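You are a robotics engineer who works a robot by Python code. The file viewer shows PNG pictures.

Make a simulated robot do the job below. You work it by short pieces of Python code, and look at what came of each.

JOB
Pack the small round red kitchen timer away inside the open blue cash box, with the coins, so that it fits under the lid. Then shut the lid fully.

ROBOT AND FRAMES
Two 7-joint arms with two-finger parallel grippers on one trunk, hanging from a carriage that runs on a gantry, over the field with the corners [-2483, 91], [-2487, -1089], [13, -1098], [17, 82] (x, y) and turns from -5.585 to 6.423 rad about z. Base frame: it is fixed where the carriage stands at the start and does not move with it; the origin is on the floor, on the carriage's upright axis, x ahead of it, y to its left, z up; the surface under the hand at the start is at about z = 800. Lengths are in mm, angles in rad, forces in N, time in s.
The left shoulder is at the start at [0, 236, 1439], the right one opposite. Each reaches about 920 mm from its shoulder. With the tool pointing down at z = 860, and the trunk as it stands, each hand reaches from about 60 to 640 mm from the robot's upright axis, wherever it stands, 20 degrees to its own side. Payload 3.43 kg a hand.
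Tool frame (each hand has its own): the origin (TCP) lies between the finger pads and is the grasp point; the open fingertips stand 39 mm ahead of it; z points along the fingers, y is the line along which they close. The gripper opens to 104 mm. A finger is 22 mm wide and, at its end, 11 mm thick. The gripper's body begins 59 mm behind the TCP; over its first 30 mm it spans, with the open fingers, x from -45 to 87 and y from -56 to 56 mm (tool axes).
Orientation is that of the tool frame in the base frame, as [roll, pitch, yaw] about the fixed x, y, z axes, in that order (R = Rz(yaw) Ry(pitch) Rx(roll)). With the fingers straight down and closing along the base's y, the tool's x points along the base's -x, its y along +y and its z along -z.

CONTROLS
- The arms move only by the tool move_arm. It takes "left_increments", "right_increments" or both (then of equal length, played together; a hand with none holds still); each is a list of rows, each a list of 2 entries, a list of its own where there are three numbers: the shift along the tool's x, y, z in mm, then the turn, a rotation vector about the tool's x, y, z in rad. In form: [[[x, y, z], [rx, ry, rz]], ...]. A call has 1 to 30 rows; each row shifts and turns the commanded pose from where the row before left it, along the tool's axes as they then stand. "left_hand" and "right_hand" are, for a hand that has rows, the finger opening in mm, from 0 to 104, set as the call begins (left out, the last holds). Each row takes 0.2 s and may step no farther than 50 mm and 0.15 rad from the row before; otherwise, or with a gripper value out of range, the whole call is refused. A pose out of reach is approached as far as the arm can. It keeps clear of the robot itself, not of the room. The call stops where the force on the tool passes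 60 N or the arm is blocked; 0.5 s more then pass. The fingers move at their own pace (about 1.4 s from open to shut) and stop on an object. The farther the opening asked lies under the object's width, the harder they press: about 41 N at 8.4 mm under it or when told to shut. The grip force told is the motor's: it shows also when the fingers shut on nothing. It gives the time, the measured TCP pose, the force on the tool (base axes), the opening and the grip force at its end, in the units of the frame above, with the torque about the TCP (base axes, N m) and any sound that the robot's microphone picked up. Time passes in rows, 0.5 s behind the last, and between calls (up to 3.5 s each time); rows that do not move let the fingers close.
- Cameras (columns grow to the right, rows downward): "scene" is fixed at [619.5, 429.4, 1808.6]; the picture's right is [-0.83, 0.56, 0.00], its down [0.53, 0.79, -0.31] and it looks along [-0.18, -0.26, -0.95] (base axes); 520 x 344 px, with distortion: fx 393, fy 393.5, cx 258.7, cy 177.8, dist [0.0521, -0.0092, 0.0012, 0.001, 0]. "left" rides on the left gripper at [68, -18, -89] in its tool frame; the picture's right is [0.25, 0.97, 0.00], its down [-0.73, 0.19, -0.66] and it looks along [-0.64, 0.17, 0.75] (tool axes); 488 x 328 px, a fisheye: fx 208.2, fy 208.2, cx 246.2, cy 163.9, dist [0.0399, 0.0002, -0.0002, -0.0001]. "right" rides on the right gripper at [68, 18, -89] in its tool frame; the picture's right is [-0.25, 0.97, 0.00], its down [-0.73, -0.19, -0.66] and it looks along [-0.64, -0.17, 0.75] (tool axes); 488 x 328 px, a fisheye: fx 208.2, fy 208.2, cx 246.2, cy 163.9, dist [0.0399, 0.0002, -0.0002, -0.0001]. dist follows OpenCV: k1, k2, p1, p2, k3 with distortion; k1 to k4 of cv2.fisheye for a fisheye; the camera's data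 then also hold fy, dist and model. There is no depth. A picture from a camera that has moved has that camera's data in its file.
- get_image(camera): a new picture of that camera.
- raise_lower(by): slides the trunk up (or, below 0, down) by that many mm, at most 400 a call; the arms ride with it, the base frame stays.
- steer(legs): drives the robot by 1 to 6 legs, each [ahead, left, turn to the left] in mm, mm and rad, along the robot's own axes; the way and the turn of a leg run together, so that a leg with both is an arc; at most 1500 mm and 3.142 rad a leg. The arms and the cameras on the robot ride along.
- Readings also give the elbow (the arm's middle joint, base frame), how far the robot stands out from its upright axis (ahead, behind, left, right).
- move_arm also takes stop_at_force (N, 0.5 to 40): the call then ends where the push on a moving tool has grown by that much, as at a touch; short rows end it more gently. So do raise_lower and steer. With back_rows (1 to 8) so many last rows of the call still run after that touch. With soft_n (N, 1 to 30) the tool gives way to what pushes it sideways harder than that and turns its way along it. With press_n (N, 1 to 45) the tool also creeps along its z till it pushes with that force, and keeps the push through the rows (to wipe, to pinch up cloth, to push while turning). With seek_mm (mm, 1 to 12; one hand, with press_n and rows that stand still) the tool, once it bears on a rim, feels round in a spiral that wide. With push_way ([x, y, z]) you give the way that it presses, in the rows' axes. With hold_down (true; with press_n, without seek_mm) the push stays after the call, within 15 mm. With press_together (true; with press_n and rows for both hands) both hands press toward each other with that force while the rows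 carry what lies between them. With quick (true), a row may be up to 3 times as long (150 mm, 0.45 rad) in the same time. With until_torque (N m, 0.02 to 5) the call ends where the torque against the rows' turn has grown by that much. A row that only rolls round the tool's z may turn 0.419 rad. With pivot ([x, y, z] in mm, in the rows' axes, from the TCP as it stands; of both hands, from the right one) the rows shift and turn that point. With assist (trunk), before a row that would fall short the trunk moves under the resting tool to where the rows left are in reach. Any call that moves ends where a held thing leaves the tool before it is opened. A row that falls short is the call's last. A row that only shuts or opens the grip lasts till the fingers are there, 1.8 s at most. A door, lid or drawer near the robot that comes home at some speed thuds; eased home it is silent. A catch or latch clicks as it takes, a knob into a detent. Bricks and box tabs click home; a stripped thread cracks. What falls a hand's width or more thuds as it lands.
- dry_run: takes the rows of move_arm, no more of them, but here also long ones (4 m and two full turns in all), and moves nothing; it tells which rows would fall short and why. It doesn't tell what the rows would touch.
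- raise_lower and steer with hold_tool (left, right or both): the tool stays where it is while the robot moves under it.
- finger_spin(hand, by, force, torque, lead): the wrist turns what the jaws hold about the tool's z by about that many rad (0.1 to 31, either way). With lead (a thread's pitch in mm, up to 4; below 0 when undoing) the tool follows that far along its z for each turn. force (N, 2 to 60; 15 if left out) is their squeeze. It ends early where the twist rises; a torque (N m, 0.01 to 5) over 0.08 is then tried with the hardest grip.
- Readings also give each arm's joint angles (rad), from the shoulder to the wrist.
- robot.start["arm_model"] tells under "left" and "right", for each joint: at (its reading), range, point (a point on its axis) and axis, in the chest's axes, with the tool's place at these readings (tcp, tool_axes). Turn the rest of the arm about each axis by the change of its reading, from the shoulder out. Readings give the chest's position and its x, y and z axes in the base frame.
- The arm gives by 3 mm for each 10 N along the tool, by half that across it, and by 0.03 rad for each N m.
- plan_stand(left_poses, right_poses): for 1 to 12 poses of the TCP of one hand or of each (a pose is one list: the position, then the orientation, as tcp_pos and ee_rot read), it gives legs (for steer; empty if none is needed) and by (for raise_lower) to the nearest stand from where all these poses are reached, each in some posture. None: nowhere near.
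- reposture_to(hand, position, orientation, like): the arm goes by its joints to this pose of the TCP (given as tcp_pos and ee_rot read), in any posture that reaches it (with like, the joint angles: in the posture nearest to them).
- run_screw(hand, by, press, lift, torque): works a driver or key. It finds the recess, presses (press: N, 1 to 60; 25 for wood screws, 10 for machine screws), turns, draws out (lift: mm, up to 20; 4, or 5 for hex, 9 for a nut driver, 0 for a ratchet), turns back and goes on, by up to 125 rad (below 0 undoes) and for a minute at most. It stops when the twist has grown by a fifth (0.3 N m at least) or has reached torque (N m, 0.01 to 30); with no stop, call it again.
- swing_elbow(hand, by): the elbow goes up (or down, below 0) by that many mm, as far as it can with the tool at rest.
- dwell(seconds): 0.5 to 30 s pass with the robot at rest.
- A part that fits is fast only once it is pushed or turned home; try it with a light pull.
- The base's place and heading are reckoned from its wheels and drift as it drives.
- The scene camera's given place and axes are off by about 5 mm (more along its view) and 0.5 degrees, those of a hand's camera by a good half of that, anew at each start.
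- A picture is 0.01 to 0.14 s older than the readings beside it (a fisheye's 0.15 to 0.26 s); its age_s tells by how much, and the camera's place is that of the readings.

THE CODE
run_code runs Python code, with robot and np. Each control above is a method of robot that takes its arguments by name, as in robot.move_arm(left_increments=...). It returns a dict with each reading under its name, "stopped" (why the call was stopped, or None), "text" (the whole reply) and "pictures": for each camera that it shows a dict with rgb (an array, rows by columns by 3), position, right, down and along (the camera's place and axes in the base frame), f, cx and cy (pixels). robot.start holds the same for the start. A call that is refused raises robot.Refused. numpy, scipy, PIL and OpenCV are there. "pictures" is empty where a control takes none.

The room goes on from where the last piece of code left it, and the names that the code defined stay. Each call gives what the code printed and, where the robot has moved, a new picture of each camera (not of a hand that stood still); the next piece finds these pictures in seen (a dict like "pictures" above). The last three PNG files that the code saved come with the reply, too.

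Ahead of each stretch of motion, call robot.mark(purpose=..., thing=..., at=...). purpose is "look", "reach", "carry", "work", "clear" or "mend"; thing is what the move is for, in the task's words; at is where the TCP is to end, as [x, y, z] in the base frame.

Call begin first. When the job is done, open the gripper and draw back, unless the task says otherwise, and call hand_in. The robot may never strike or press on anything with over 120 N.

Request:
begin()

```text
The code runs in /workdir/runs/start0.
time_s: 0.0
left_tcp_pos: [347.2, 381.2, 1172.8]
left_ee_rot: [-3.141, 0.001, 3.141]
left_contact_force: [0.2, 0.3, -0.4]
left_moment: [0.02, -0.01, 0.0]
left_gripper_width: 104.2
left_finger_force: 0.1
left_joint angles: [0.393, -0.813, 1.628, 1.246, 1.847, 2.861, 1.456]
left_elbow: [28.0, 248.1, 1244.5]
right_tcp_pos: [470.3, 72.4, 1135.0]
right_ee_rot: [3.14, -0.001, 3.141]
right_contact_force: [-0.1, 0.0, -0.7]
right_moment: [-0.01, -0.01, 0.01]
right_gripper_width: 104.0
right_finger_force: 0.0
right_joint angles: [-0.581, 0.459, 0.325, 1.272, 1.857, 2.85, 2.438]
right_elbow: [177.3, -121.5, 1206.0]
trunk travel left (down, up): [-532.0, 108.0]
robot x, y, heading: [2.6, 2.2, -0.001]
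stands out: [533.0, 197.0, 446.0, 334.0]
chest position: [-0.7, -0.0, 1438.5]
chest axes: [[1.0, 0.0, 0.0], [0.0, 1.0, 0.0], [0.0, 0.0, 1.0]]
at 0 s; pictures: scene, right, left
```

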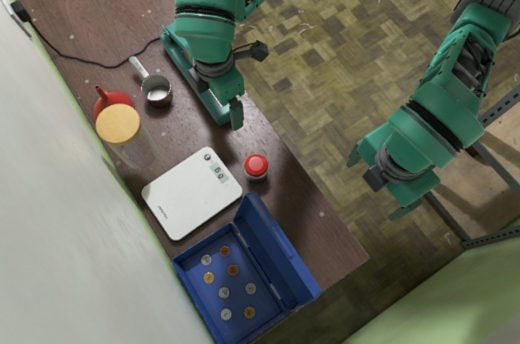

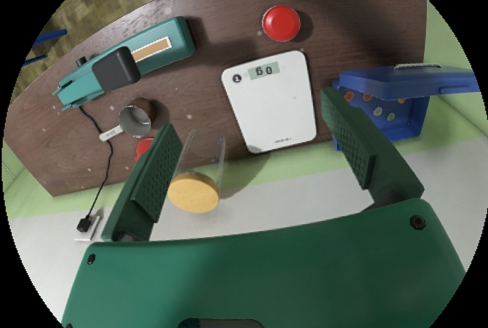

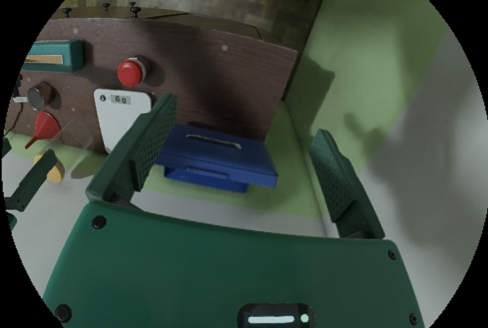

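```python
import cv2, json
from PIL import Image
S=robot.start
print(S.keys())
for k,v in S.items():
    if k not in('pictures','text'): print(k,v)
for n,p in S['pictures'].items():
    print(n,{k:v for k,v in p.items() if k!='rgb'})
def up(p,name,box=None,s=3):
    im=Image.fromarray(p['rgb'] if isinstance(p,dict) else p)
    if box: im=im.crop(box)
    im=im.resize((int(im.width*s),int(im.height*s)),Image.BICUBIC); im.save(name)
up(S['pictures']['scene'],'a.png',(130,130,390,344),5)
up(S['pictures']['right'],'b.png',None,3)
up(S['pictures']['left'],'c.png',None,3)
```

```text
dict_keys(['stopped', 'text', 'time_s', 'left_tcp_pos', 'left_ee_rot', 'left_contact_force', 'left_moment', 'left_gripper_width', 'left_finger_force', 'left_joint angles', 'left_elbow', 'right_tcp_pos', 'right_ee_rot', 'right_contact_force', 'right_moment', 'right_gripper_width', 'right_finger_force', 'right_joint angles', 'right_elbow', 'trunk travel left (down, up)', 'robot x, y, heading', 'stands out', 'chest position', 'chest axes', 'pictures', 'arm_model'])
stopped None
time_s 0.0
left_tcp_pos [347.2, 381.2, 1172.8]
left_ee_rot [-3.141, 0.001, 3.141]
left_contact_force [0.2, 0.3, -0.4]
left_moment [0.02, -0.01, 0.0]
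left_gripper_width 104.2
left_finger_force 0.1
left_joint angles [0.393, -0.813, 1.628, 1.246, 1.847, 2.861, 1.456]
left_elbow [28.0, 248.1, 1244.5]
right_tcp_pos [470.3, 72.4, 1135.0]
right_ee_rot [3.14, -0.001, 3.141]
right_contact_force [-0.1, 0.0, -0.7]
right_moment [-0.01, -0.01, 0.01]
right_gripper_width 104.0
right_finger_force 0.0
right_joint angles [-0.581, 0.459, 0.325, 1.272, 1.857, 2.85, 2.438]
right_elbow [177.3, -121.5, 1206.0]
trunk travel left (down, up) [-532.0, 108.0]
robot x, y, heading [2.6, 2.2, -0.001]
stands out [533.0, 197.0, 446.0, 334.0]
chest position [-0.7, -0.0, 1438.5]
chest axes [[1.0, 0.0, 0.0], [0.0, 1.0, 0.0], [0.0, 0.0, 1.0]]
arm_model {'left': {'at': [0.39218, -0.81315, 1.62804, 1.24564, 1.84708, 2.8599, 1.45491], 'range': [[-1.8675, 1.8675], [-1.15192, 2.16421], [-0.45379, 1.65806], [0.03491, 2.56563], [-2.86234, 2.86234], [-2.86234, 2.86234], [-3.00197, 3.00197]], 'point': [[0.0, 235.9, 102.8], [0.0, 235.9, 0.0], [-108.5, 191.0, -111.1], [24.0, 245.8, -194.7], [138.6, 293.2, -171.1], [347.4, 379.6, -50.7], [347.4, 379.6, -120.7]], 'axis': [[0.0, 0.0, 1.0], [0.3822, -0.9241, 0.0], [0.3822, -0.9241, 0.0], [0.3822, -0.9241, 0.0], [-0.8155, -0.3373, -0.4704], [-0.8603, -0.1002, 0.4999], [-0.0003, -0.0001, 1.0]], 'slides': [False, False, False, False, False, False, False], 'tcp': [347.5, 379.6, -265.2], 'tool_axes': [[-1.0, 0.0, -0.0003], [0.0, 1.0, 0.0001], [0.0003, 0.0001, -1.0]]}, 'right': {'at': [-0.58085, 0.45989, 0.32498, 1.27287, 1.85703, 2.84925, 2.43788], 'range': [[-1.8675, 1.8675], [-1.15192, 2.16421], [-0.45379, 1.65806], [0.03491, 2.56563], [-2.86234, 2.86234], [-2.86234, 2.86234], [-3.00197, 3.00197]], 'point': [[0.0, -235.9, 102.8], [0.0, -235.9, 0.0], [60.0, -196.5, -144.9], [177.7, -119.2, -232.8], [281.4, -51.2, -209.5],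 [470.6, 73.0, -89.7], [470.6, 73.0, -159.7]], 'axis': [[0.0, 0.0, -1.0], [0.5488, -0.836, 0.0], [0.5488, -0.836, 0.0], [0.5488, -0.836, 0.0], [0.7388, 0.485, 0.468], [0.5603, 0.6603, -0.5001], [0.0001, 0.0, -1.0]], 'slides': [False, False, False, False, False, False, False], 'tcp': [470.6, 73.1, -304.2], 'tool_axes': [[-1.0, 0.0, -0.0001], [0.0, 1.0, 0.0], [0.0001, 0.0, -1.0]]}}
scene {'position': array([ 619.5,  429.4, 1808.6]), 'right': array([-0.8277,  0.5612,  0.    ]), 'down': array([ 0.5327,  0.7857, -0.3144]), 'along': array([-0.1765, -0.2603, -0.9493]), 'f': 393.0, 'cx': 258.7, 'cy': 177.8, 'fy': 393.5, 'dist': array([ 0.0521, -0.0092,  0.0012,  0.001 ,  0.    ]), 'model': 'radial', 'age_s': 0.028}
right {'position': array([ 402.8,   89.6, 1224.3]), 'right': array([2.532e-01, 9.674e-01, 5.000e-04]), 'down': array([ 0.7297, -0.1913,  0.6565]), 'along': array([ 0.6352, -0.1658, -0.7544]), 'f': 208.2, 'cx': 246.2, 'cy': 163.9, 'fy': 208.2, 'dist': array([ 0.0399,  0.0002, -0.0002, -0.0001]), 'model': 'fisheye', 'age_s': 0.226}
left {'position': array([ 278.2,  360.9, 1261.8]), 'right': array([-2.526e-01,  9.676e-01, -2.000e-04]), 'down': array([0.7295, 0.1906, 0.6569]), 'along': array([ 0.6356,  0.1658, -0.754 ]), 'f': 208.2, 'cx': 246.2, 'cy': 163.9, 'fy': 208.2, 'dist': array([ 0.0399,  0.0002, -0.0002, -0.0001]), 'model': 'fisheye', 'age_s': 0.197}
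at 0 s; pictures: a.png, b.png, c.png
```

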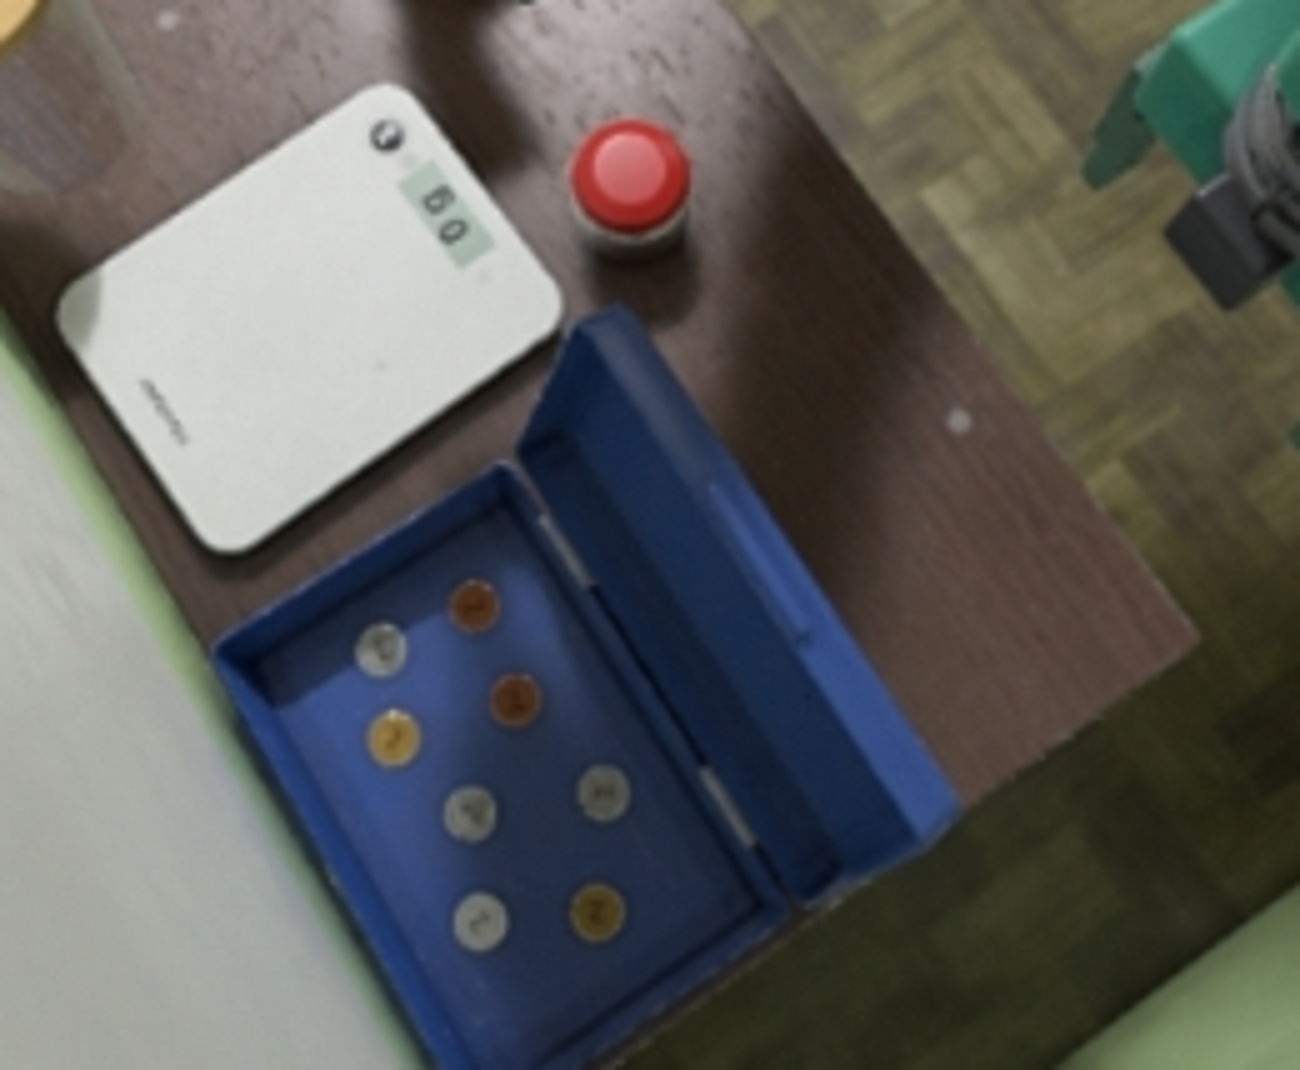

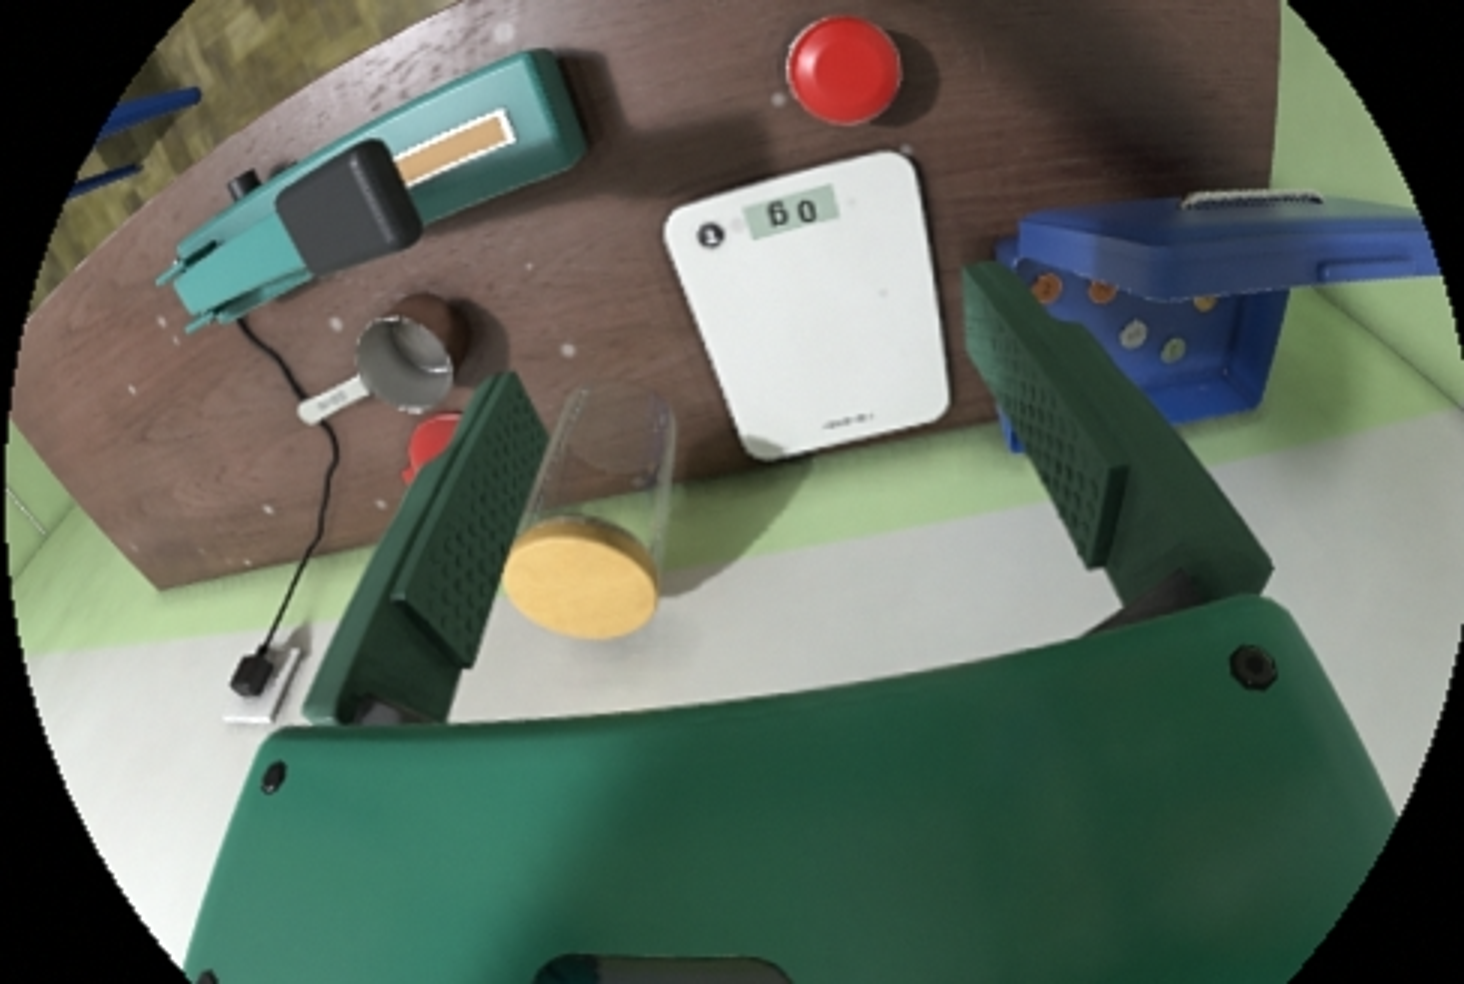

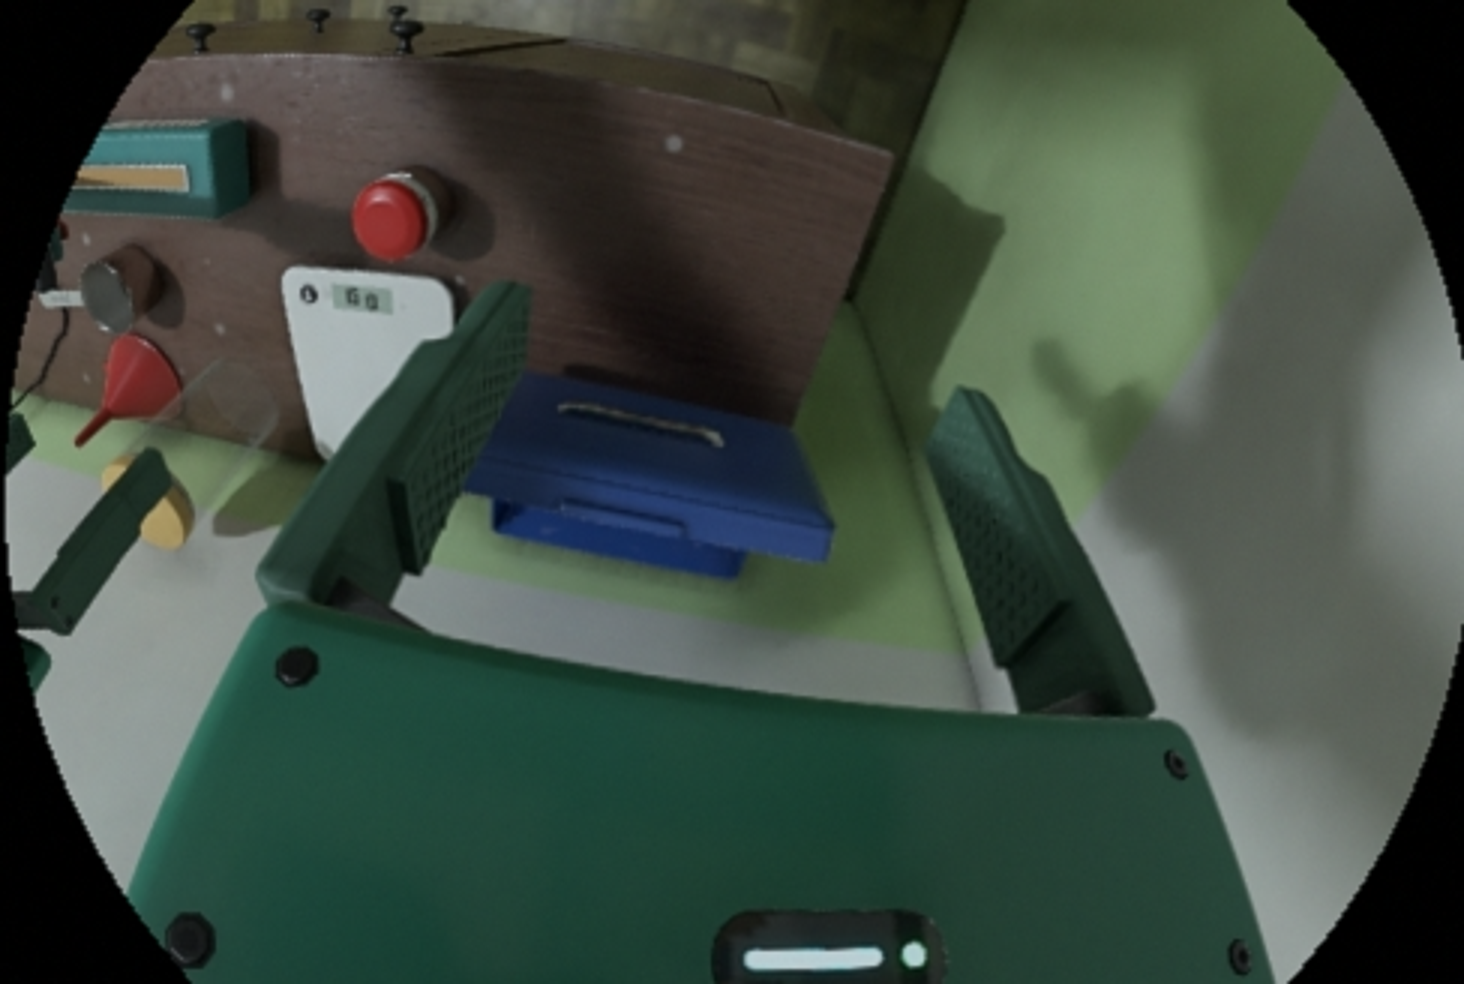

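```python
from scipy.spatial.transform import Rotation as Rot
from scipy.optimize import least_squares
def camK(p): return np.array([[p['f'],0,p['cx']],[0,p.get('fy',p['f']),p['cy']],[0,0,1.]])
def camR(p):
    R=np.array([p['right'],p['down'],p['along']],float)
    u,_,vt=np.linalg.svd(R); return u@vt
def ray(p,u,v):
    pt=np.array([[[u,v]]],float)
    if p['model']=='fisheye':
        x=(u-p['cx'])/p['f'];y=(v-p['cy'])/p['fy'];rd=np.hypot(x,y);k=p['dist'];th=rd
        for _ in range(20):
            th=rd/(1+k[0]*th**2+k[1]*th**4+k[2]*th**6+k[3]*th**8)
        d=np.array([x/max(rd,1e-9)*np.sin(th),y/max(rd,1e-9)*np.sin(th),np.cos(th)])
    else:
        n=cv2.undistortPoints(pt,camK(p),np.array(p['dist']))[0,0]; d=np.array([n[0],n[1],1])
    d=camR(p).T@d
    return np.array(p['position'],float),d/np.linalg.norm(d)
def proj(p,X):
    X=np.atleast_2d(np.array(X,float)); c=(X-p['position'])@camR(p).T
    if p['model']=='fisheye':
        r=np.hypot(c[:,0],c[:,1]);th=np.arctan2(r,c[:,2]);k=p['dist']
        td=th*(1+k[0]*th**2+k[1]*th**4+k[2]*th**6+k[3]*th**8)
        return np.c_[p['cx']+p['f']*td*c[:,0]/np.maximum(r,1e-9),p['cy']+p['fy']*td*c[:,1]/np.maximum(r,1e-9)]
    return cv2.projectPoints(c,np.zeros(3),np.zeros(3),camK(p),np.array(p['dist']))[0][:,0]
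def onz(p,u,v,z):
    o,d=ray(p,u,v); return o+d*(z-o[2])/d[2]
def tri(*obs):
    A=np.zeros((3,3));b=np.zeros(3);rs=[]
    for p,u,v in obs:
        o,d=ray(p,u,v);M=np.eye(3)-np.outer(d,d);A+=M;b+=M@o;rs.append((o,M))
    X=np.linalg.solve(A,b)
    return X.round(1),[round(float(np.linalg.norm(M@(X-o))),1) for o,M in rs]
P0=S['pictures'];sc,rc,lc=P0['scene'],P0['right'],P0['left']
def A(x,y): return (sc,130+(x+.5)/5-.5,130+(y+.5)/5-.5)
def B(x,y): return (rc,(x+.5)/3-.5,(y+.5)/3-.5)
def C(x,y): return (lc,(x+.5)/3-.5,(y+.5)/3-.5)
print('timer top',tri(A(630,167),B(845,68),C(385,221)))
print('table spot',tri(A(959,420),C(674,144)))
print('table corner',tri(A(1199,637),C(893,153)))
print('scale btn',tri(A(386,136),B(711,235),C(309,295)))
print('coin',tri(A(474,605),B(1046,288)))
print('coin',tri(A(515,699),B(1101,290)))
print('coin',tri(A(469,813),B(1133,334)))
print('coin',tri(A(480,921),B(1173,350)))
print('lid corner L',tri(A(960,803),C(833,524)), tri(A(918,846),C(828,560)))
print('lid corner R',tri(A(620,305),B(1165,245)), tri(A(578,325),B(1160,299)))
for n,xy in dict(a=(215,650),b=(505,462),c=(790,912),d=(440,1068)).items():
    print(n,[onz(*A(*xy),z).round() for z in (840,860,880)])
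```

```text
timer top (array([432.2, 140.7, 864.8]), [7.9, 1.0, 8.7])
table spot (array([358.7, 333.2, 828.6]), [3.7, 3.7])
table corner (array([325.1, 481.7, 820.2]), [0.0, 0.0])
scale btn (array([522.1,  40.4, 824. ]), [8.3, 1.6, 9.4])
coin (array([612.8, 267.9, 814.1]), [1.0, 1.0])
coin (array([621.7, 316.8, 812. ]), [0.4, 0.4])
coin (array([668.2, 350.1, 810.1]), [1.1, 1.1])
coin (array([690.5, 394.1, 809.6]), [0.6, 0.6])
lid corner L (array([ 498.5,  470.7, 1011.9]), [1.6, 1.6]) (array([ 521.9,  474.8, 1017.4]), [2.5, 2.5])
lid corner R (array([ 497. ,  230.5, 1019. ]), [0.4, 0.4]) (array([ 517.5,  228.3, 1022.5]), [0.3, 0.3])
a [array([729., 219., 840.]), array([726., 223., 860.]), array([724., 228., 880.])]
b [array([563., 221., 840.]), array([564., 225., 860.]), array([565., 229., 880.])]
c [array([568., 472., 840.]), array([569., 471., 860.]), array([570., 470., 880.])]
d [array([737., 437., 840.]), array([735., 437., 860.]), array([732., 437., 880.])]
at 0 s; pictures: none, as the robot has not moved
```

```python
def avg(cam,n=8):
    ims=[]
    for i in range(n):
        r=robot.get_image(camera=cam)
        p=r['pictures'][cam]; ims.append(p['rgb'].astype(float))
    q=dict(p); q['rgb']=np.clip(np.mean(ims,0),0,255).astype(np.uint8); q['f64']=np.mean(ims,0)
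    return q,r
sc,r=avg('scene');rc,_=avg('right');lc,_=avg('left')
print(r['text'])
print(sc['position'],rc['position'],lc['position'])
def view(p,name,box,s=8,gamma=1.0,grid=10,pts=None,lines=None):
    x0,y0,x1,y1=box
    a=p['rgb'][y0:y1,x0:x1].astype(np.float32)/255
    a=np.clip(cv2.resize(a,None,fx=s,fy=s,interpolation=cv2.INTER_CUBIC),0,1)**gamma
    a=np.ascontiguousarray((a*255).astype(np.uint8))
    if grid:
        for x in range((x0//grid+1)*grid,x1,grid):
            X=int((x-x0+.5)*s); cv2.line(a,(X,0),(X,8),(255,255,0),1); cv2.putText(a,str(x),(X-12,20),0,.4,(255,255,0),1)
        for y in range((y0//grid+1)*grid,y1,grid):
            Y=int((y-y0+.5)*s); cv2.line(a,(0,Y),(8,Y),(255,255,0),1); cv2.putText(a,str(y),(10,Y+4),0,.4,(255,255,0),1)
    f=lambda q:(int(round((q[0]-x0+.5)*s)),int(round((q[1]-y0+.5)*s)))
    if pts is not None:
        for q in proj(p,pts): cv2.circle(a,f(q),3,(0,255,0),-1)
    if lines is not None:
        for L in lines:
            L=np.array(L,float); 
            D=np.vstack([np.linspace(L[i],L[i+1],8) for i in range(len(L)-1)])
            q=np.array([f(t) for t in proj(p,D)],np.int32); cv2.polylines(a,[q],False,(255,255,0),1,cv2.LINE_AA)
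    Image.fromarray(a).save(name)
view(sc,'a.png',(160,180,330,344),8,0.6)
view(lc,'b.png',(80,40,300,200),6,0.65)
view(rc,'c.png',(210,0,488,165),5,0.7)
```

```text
taken
[ 619.5  429.4 1808.6] [ 402.8   89.6 1224.3] [ 278.2  360.9 1261.8]
at 0 s; pictures: a.png, b.png, c.png
```

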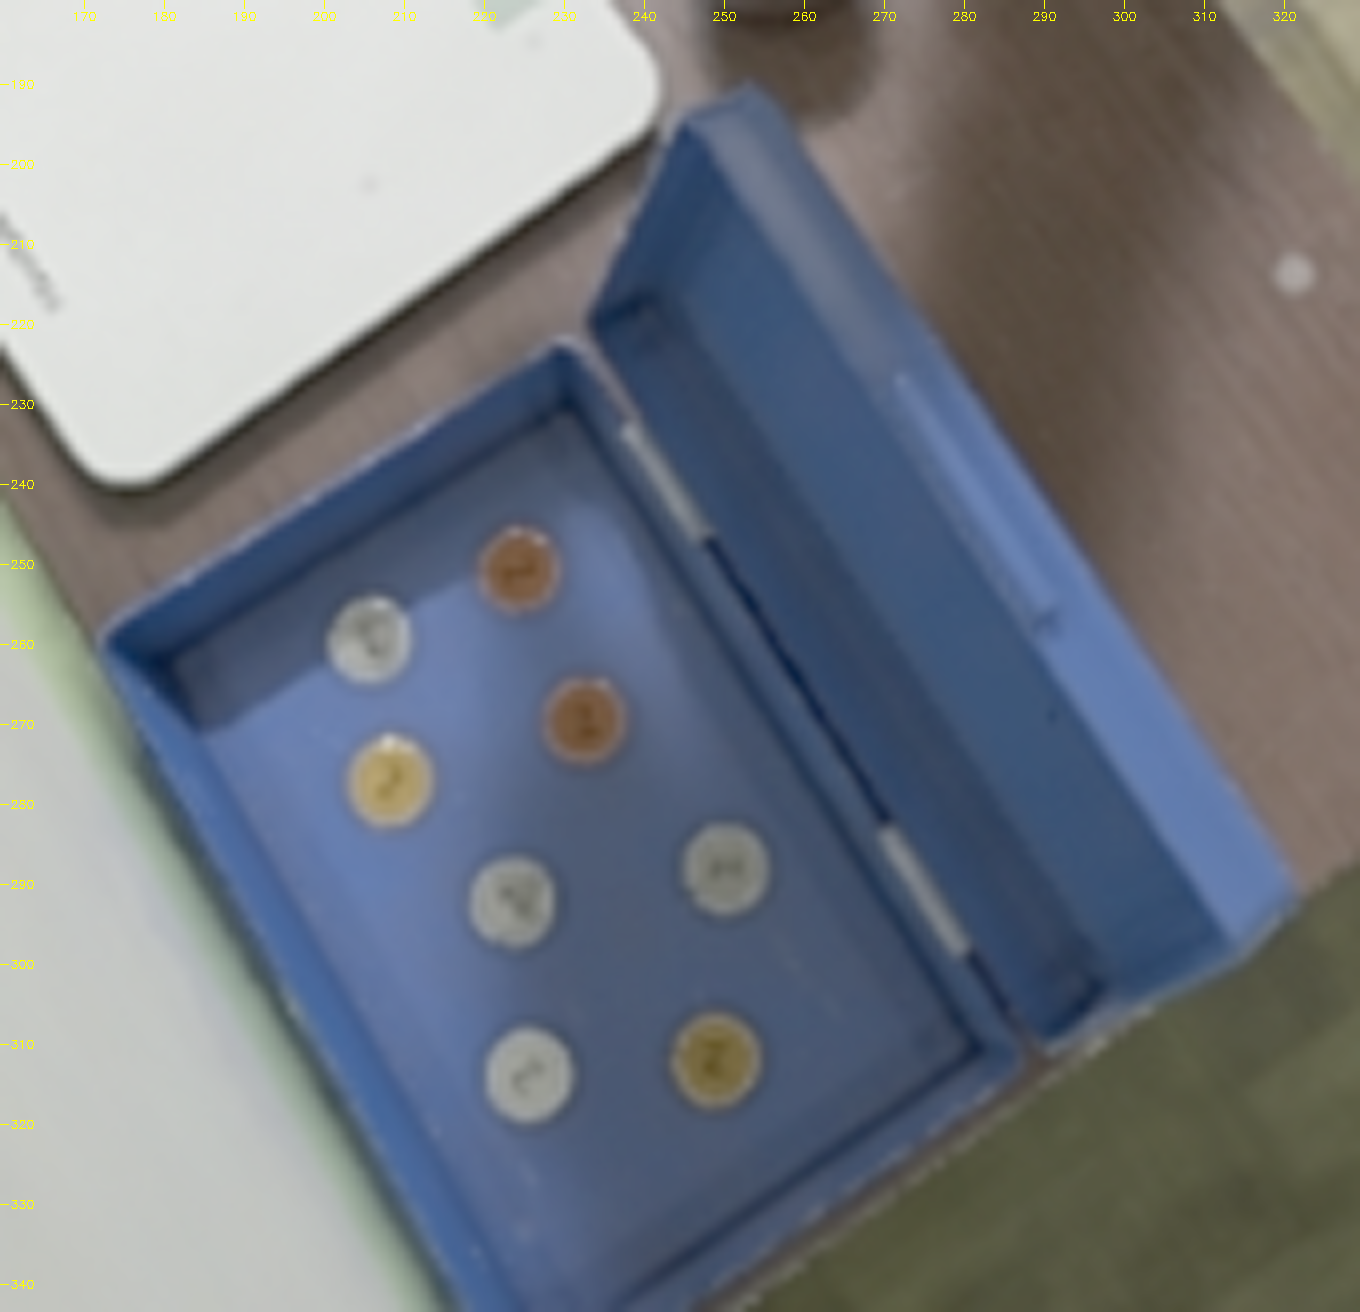

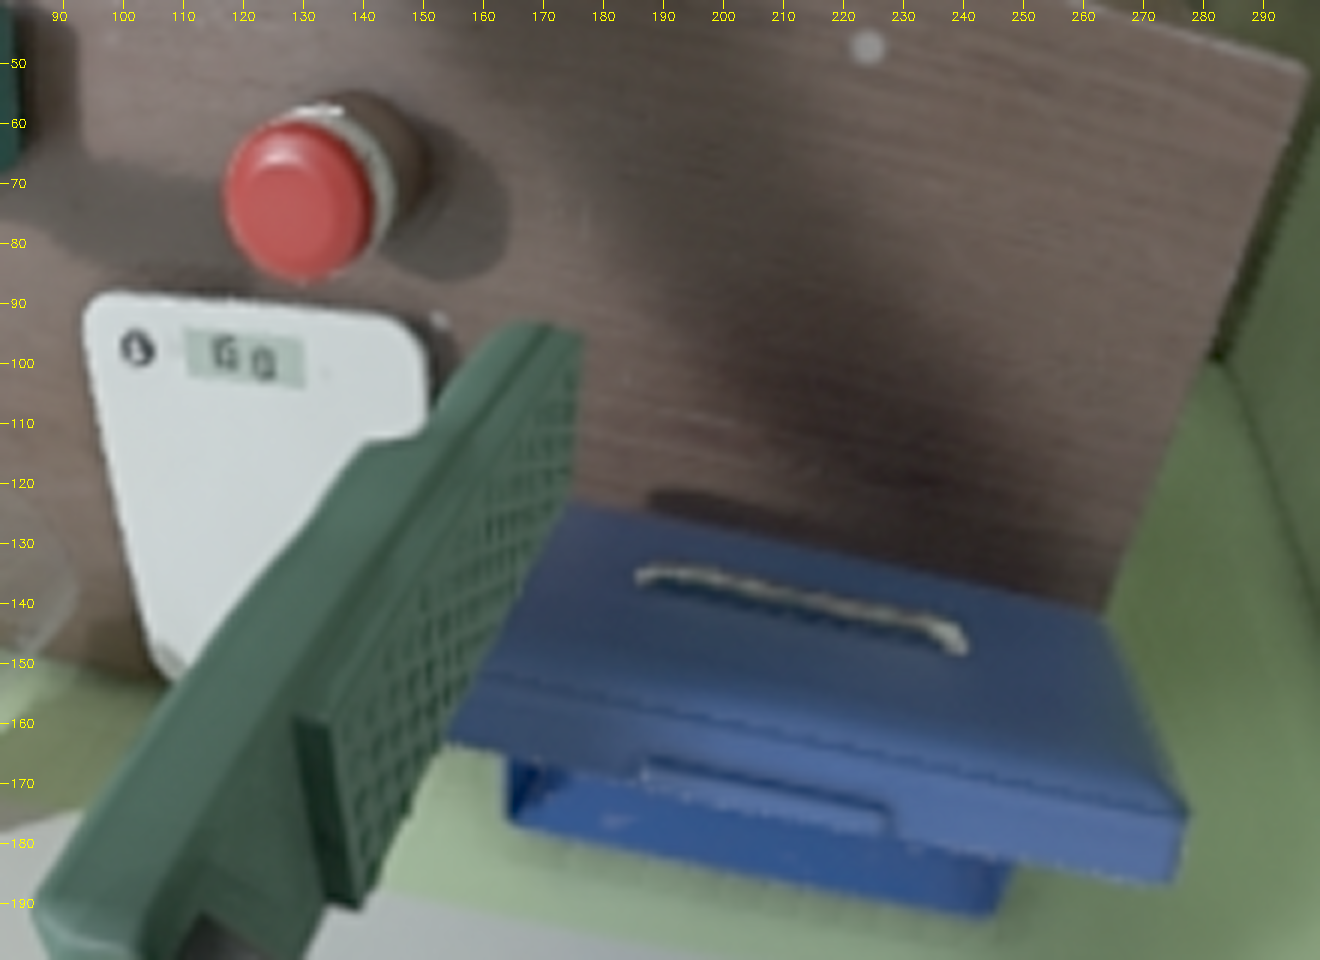

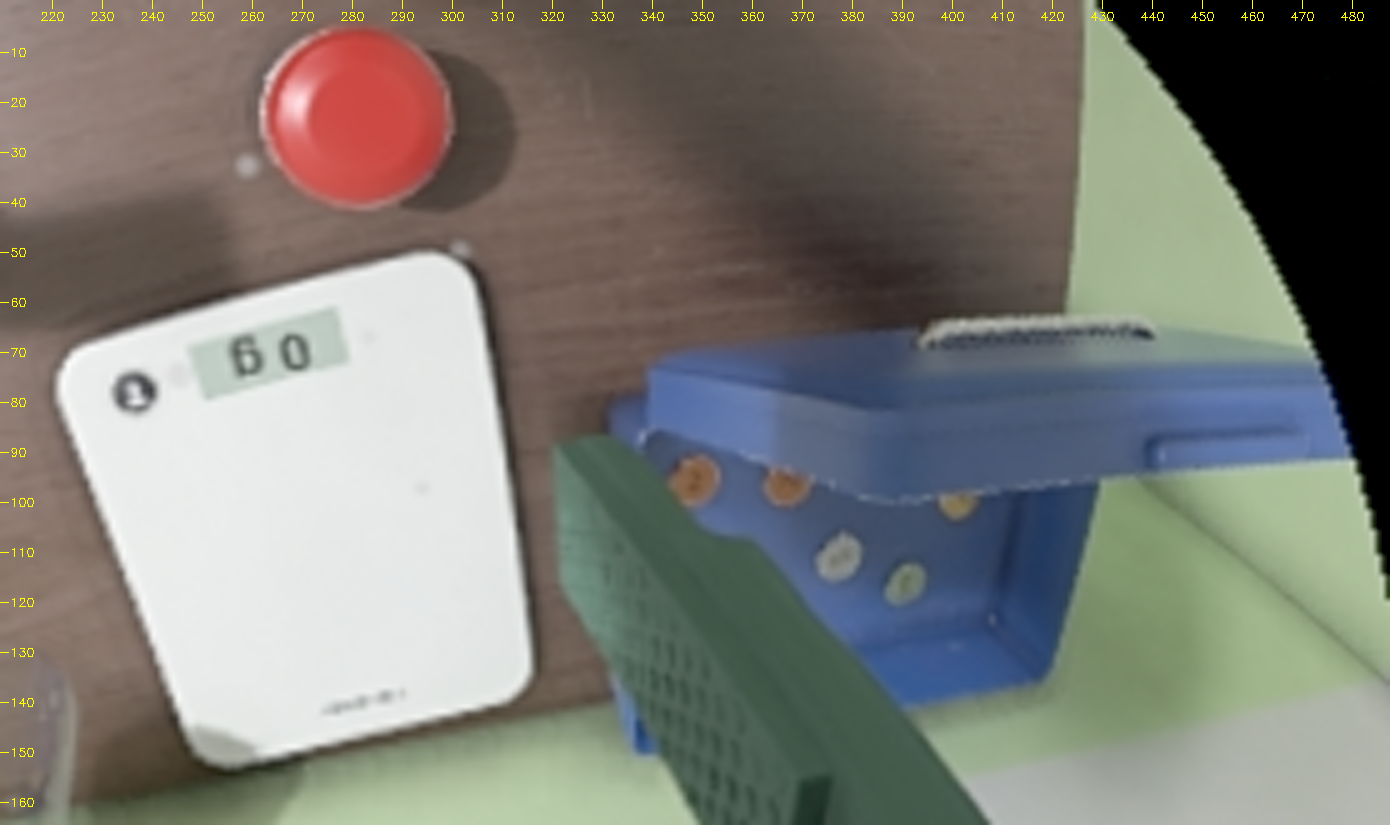

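```python
view(sc,'a.png',(40,20,280,200),6,0.7)
view(lc,'b.png',(0,0,170,170),7,0.65)
view(rc,'c.png',(0,0,260,220),5,0.7)
```

```text
at 0 s; pictures: a.png, b.png, c.png
```

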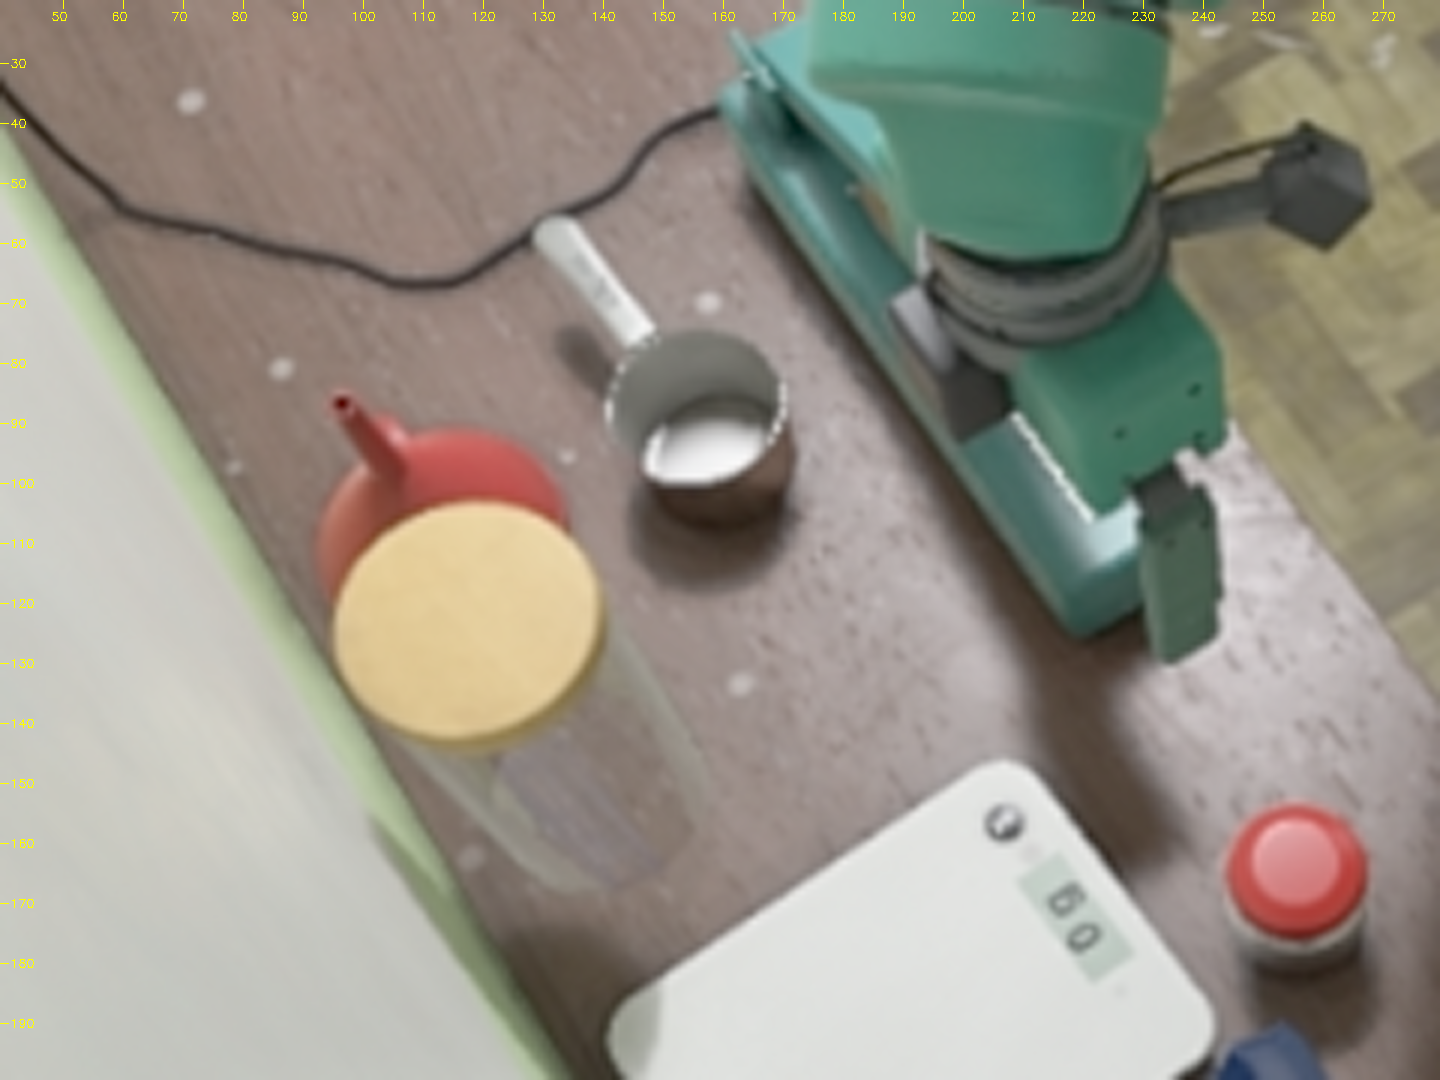

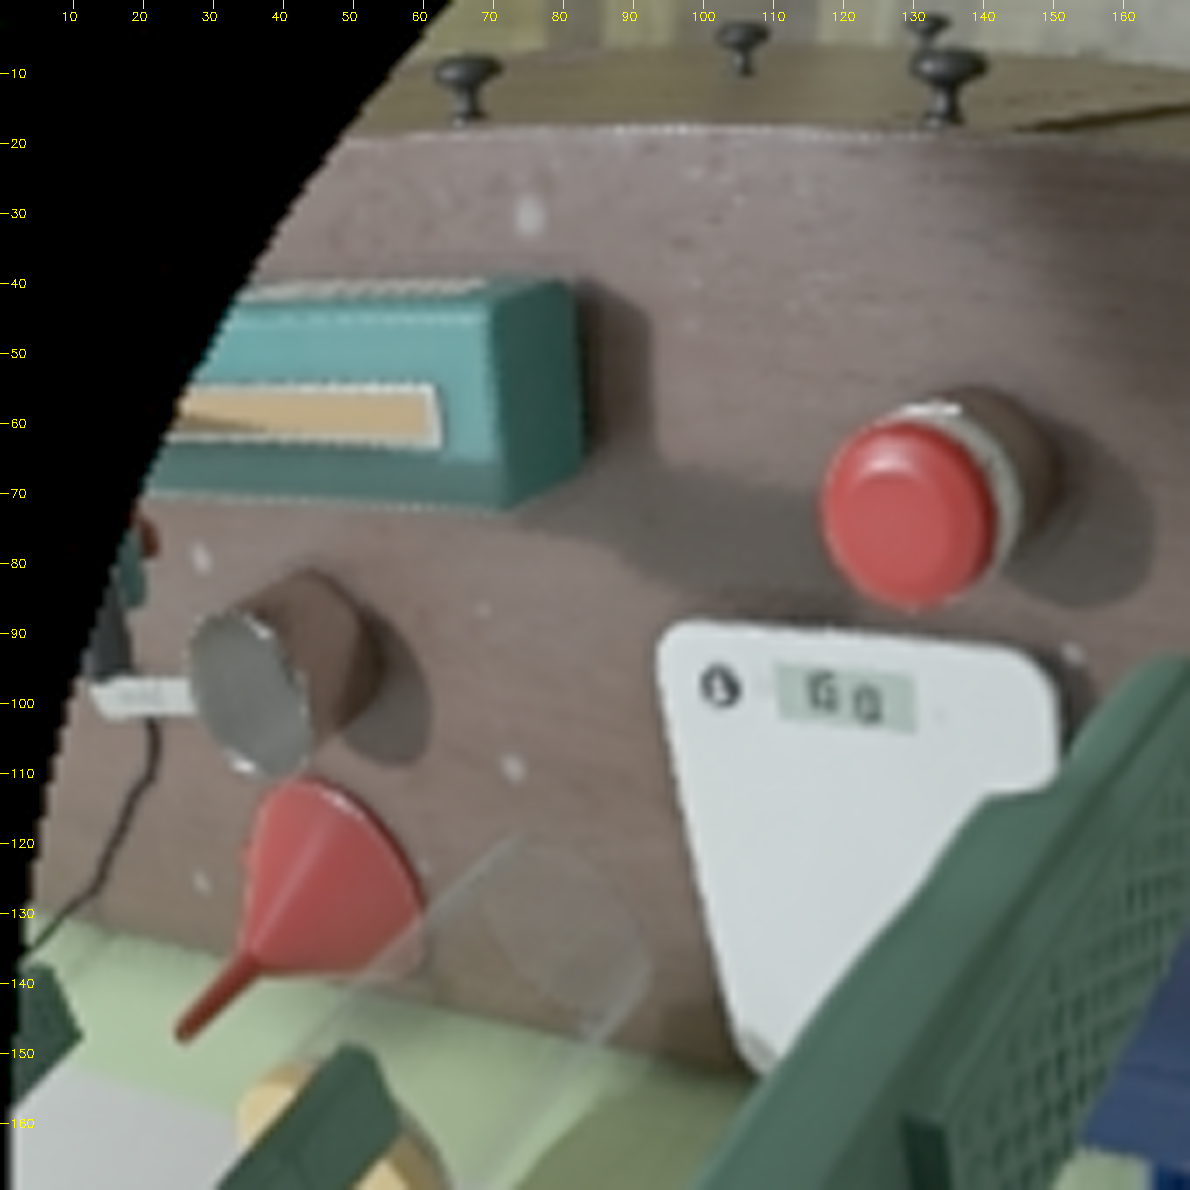

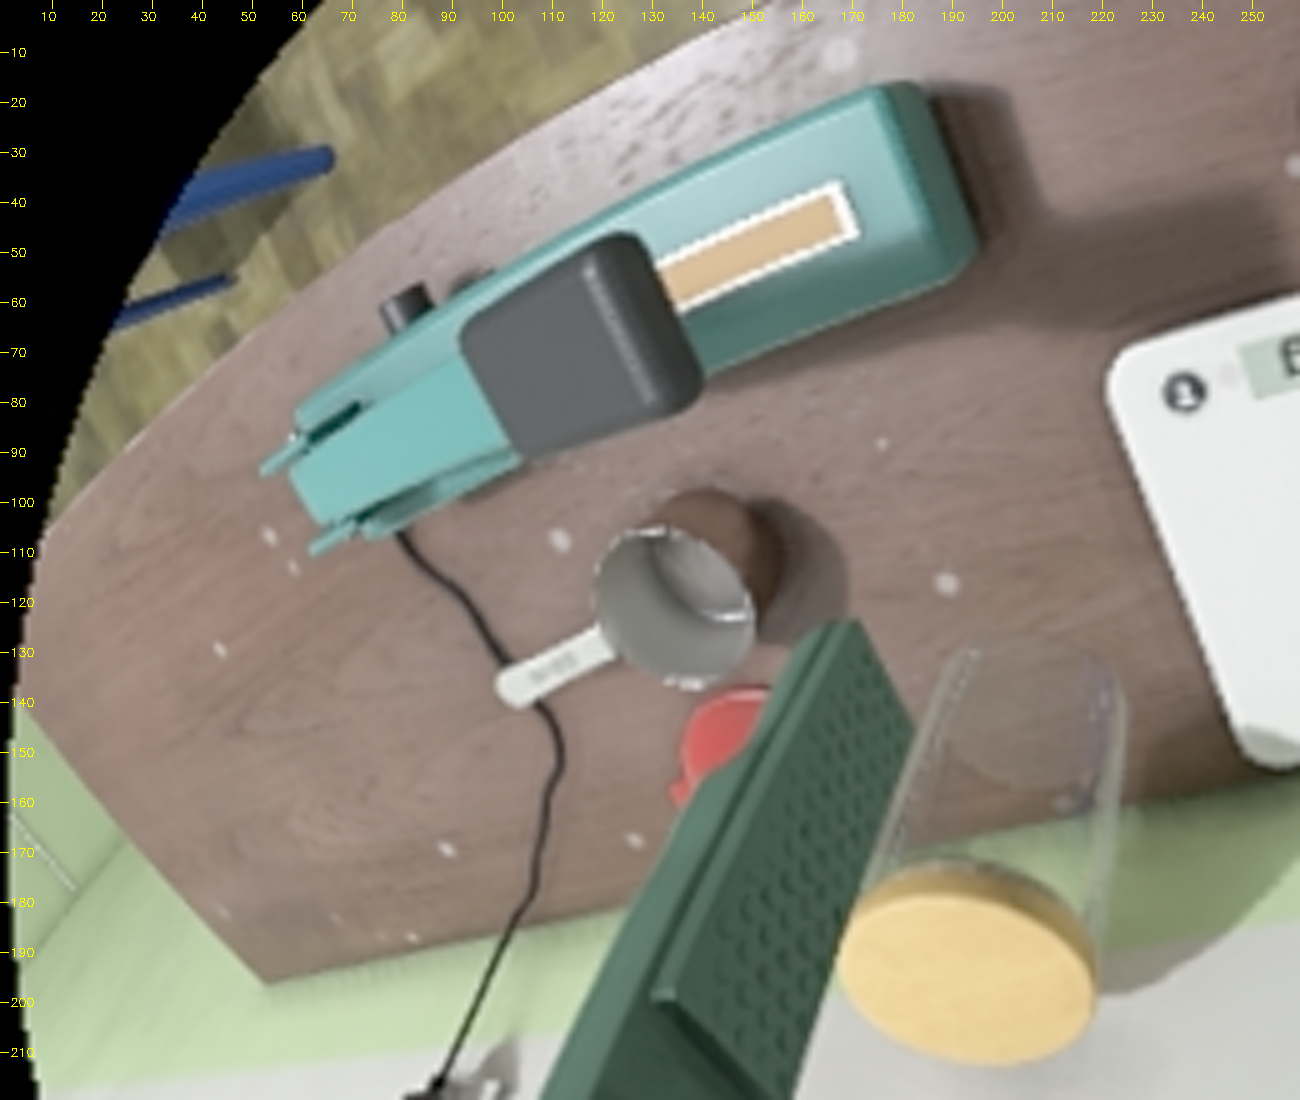

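```python
def V(cam,x0,y0,s): return lambda x,y:(cam,x0+(x+.5)/s-.5,y0+(y+.5)/s-.5)
s1=V('sc',160,180,8); l1=V('lc',80,40,6); r1=V('rc',210,0,5)
s2=V('sc',40,20,6); l2=V('lc',0,0,7); r2=V('rc',0,0,5)
A_=V('sc',130,130,5)
OBS={
 't1':[s2(741,684),l2(513,766),r2(946,583)],
 't2':[s2(708,302),l2(200,556),r2(560,540)],
 't3':[s2(281,369),l2(200,882),r2(635,840)],
 't4':[s2(191,101),r2(447,849)],
 't5':[l2(529,216),r2(840,53)],
 't6':[s1(1294,274),l1(868,47)],
 't7':[l2(1073,652),r1(461,249)],
 't8':[l2(484,609),r2(882,443)],
 't9':[A_(1199,637),l1(1310,68)],
 'btn':[s2(1004,823),l2(720,686),r1(135,392)],
 'zero':[s2(1084,937),l2(868,709),r1(295,353)],
 'spk':[s1(370,185),r1(422,488)],
 'spk2':[s2(1120,990),l2(940,715),r1(369,336)],
 'c1':[s1(519,570),r1(695,481)],
 'c2':[s1(513,902),r1(839,557)],
 'c3':[s1(529,1075),r1(905,584)],
 'funnel':[s2(342,404),l2(182,1036)],
 'timer':[s2(1296,863),r1(359,113),l2(899,523)],
}
CAM={'sc':sc,'rc':rc,'lc':lc}
def adj(p,d):
    q=dict(p);q['position']=np.array(p['position'])+d[:3];R=camR(p)@Rot.from_rotvec(d[3:]).as_matrix().T
    q['right'],q['down'],q['along']=R;return q
names=list(OBS);X0=np.array([tri(*[(CAM[c],u,v) for c,u,v in OBS[n]])[0] for n in names])
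sig=np.array([[5,5,8,.008,.008,.008],[2.5,2.5,2.5,.005,.005,.005],[2.5,2.5,2.5,.005,.005,.005]])
def res(x):
    D=x[:18].reshape(3,6);X=x[19:].reshape(-1,3);cs={k:adj(CAM[k],D[i]) for i,k in enumerate(CAM)}
    out=list((D/sig).ravel())
    for n,Xi in zip(names,X):
        for c,u,v in OBS[n]: out+=list((proj(cs[c],Xi)[0]-[u,v])/.35)
        if n[0]=='t' and n!='timer': out.append((Xi[2]-x[18])/.3)
    out.append((x[18]-800)/8)
    return np.array(out)
sol=least_squares(res,np.r_[np.zeros(18),805,X0.ravel()],loss='soft_l1',x_scale='jac')
x=sol.x;D=x[:18].reshape(3,6);print(D.round(4),x[18],sol.cost)
CA={k:adj(CAM[k],D[i]) for i,k in enumerate(CAM)}
for n,Xi in zip(names,x[19:].reshape(-1,3)): print(n,Xi.round(1),[ (proj(CA[c],Xi)[0]-[u,v]).round(1).tolist() for c,u,v in OBS[n]])
def T(*o): return tri(*[(CA[c],u,v) for c,u,v in o])
def Z(o,z): return onz(CA[o[0]],o[1],o[2],z).round(1)
print('box far right top',T(s1(103,641),l1(508,823),r1(636,753)))
print('box far left top',T(l1(994,917),r1(1050,680)))
print('box near right top',T(s1(567,338),r1(636,437)))
print('lid rim L',T(s1(1236,950),l1(1172,882)))
print('lid rim R',T(s1(685,121),r1(882,499),l1(445,741)))
print('lid top L',T(s1(1297,888),l1(1188,818)))
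print('lid top R',T(s1(752,84),r1(885,413)))
print('handle',T(l1(640,580),r1(925,345)),T(l1(960,650),r1(1150,335)))
print('tab',T(s1(900,378),l1(645,775),r1(1152,455)),T(s1(1048,618),l1(888,822),r1(1303,443)))
```

```text
[[ 2.0699e+00  9.7510e-01 -8.0095e+00  4.5000e-03 -3.2000e-03  1.4000e-03]
 [ 1.9804e+00  7.4300e-01 -1.5044e+00 -1.3000e-03 -1.5000e-03  1.2000e-03]
 [-3.4805e+00 -1.0288e+00  3.1040e+00 -2.1000e-03 -5.0000e-04 -6.5000e-03]] 798.9126234020345 8.005573242695633
t1 [586.7 -95.1 798.9] [[-0.0, -0.1], [0.0, 0.1], [0.0, -0.1]]
t2 [ 498.9 -279.8  798.9] [[-0.1, 0.0], [0.0, 0.1], [-0.1, -0.1]]
t3 [ 686.1 -360.5  798.9] [[0.1, -0.1], [0.3, 0.0], [-0.0, 0.1]]
t4 [ 654.1 -520.3  798.9] [[0.0, -0.0], [0.0, 0.0]]
t5 [354.5 -49.5 798.9] [[0.0, -0.1], [0.0, 0.1]]
t6 [360.1 332.4 798.9] [[-0.3, -0.0], [0.1, -0.1]]
t7 [500.  178.5 798.9] [[0.2, 0.1], [-0.1, -0.1]]
t8 [513.3 -95.4 798.9] [[-0.2, 0.0], [0.1, -0.0]]
t9 [325.8 487.4 798.9] [[0.2, -0.1], [-0.1, 0.2]]
btn [524.3  39.4 818.6] [[0.1, 0.0], [0.1, 0.1], [-0.1, -0.0]]
zero [523.8 104.3 819.1] [[-0.2, -0.0], [-0.1, -0.2], [0.1, 0.0]]
spk [593.2 144.7 817.1] [[-0.0, -0.0], [0.0, -0.0]]
spk2 [523.4 133.6 817.8] [[0.0, 0.0], [-0.0, 0.1], [-0.1, -0.1]]
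c1 [619.1 273.1 804.5] [[0.0, 0.0], [-0.0, 0.0]]
c2 [673.9 355.6 802.1] [[0.0, 0.0], [-0.0, 0.0]]
c3 [696.4 399.5 802. ] [[-0.1, -0.0], [0.1, -0.1]]
funnel [ 665.2 -232.3  923.9] [[-0.0, 0.1], [-0.2, -0.0]]
timer [435.1 140.8 858.8] [[0.2, 0.2], [0.1, 0.3], [-0.3, -0.4]]
box far right top (array([732.3, 227.6, 850.5]), [0.9, 0.9, 0.5])
box far left top (array([737.8, 473.6, 850.1]), [0.8, 0.8])
box near right top (array([570.6, 228.5, 851.3]), [1.5, 1.5])
lid rim L (array([ 526.1,  476.4, 1013.8]), [0.4, 0.4])
lid rim R (array([ 527.5,  243.1, 1007.2]), [12.6, 4.7, 15.4])
lid top L (array([ 504.7,  473.8, 1008.4]), [0.0, 0.0])
lid top R (array([ 502.2,  233.7, 1011.3]), [0.4, 0.4])
handle (array([515.8, 299.8, 933.3]), [0.9, 0.9]) (array([520.1, 407.7, 929.4]), [0.1, 0.1])
tab (array([ 516.5,  320.2, 1019.4]), [1.6, 0.6, 1.8]) (array([ 518.8,  389.1, 1018.1]), [0.3, 0.5, 0.7])
at 0 s; pictures: none, as the robot has not moved
```

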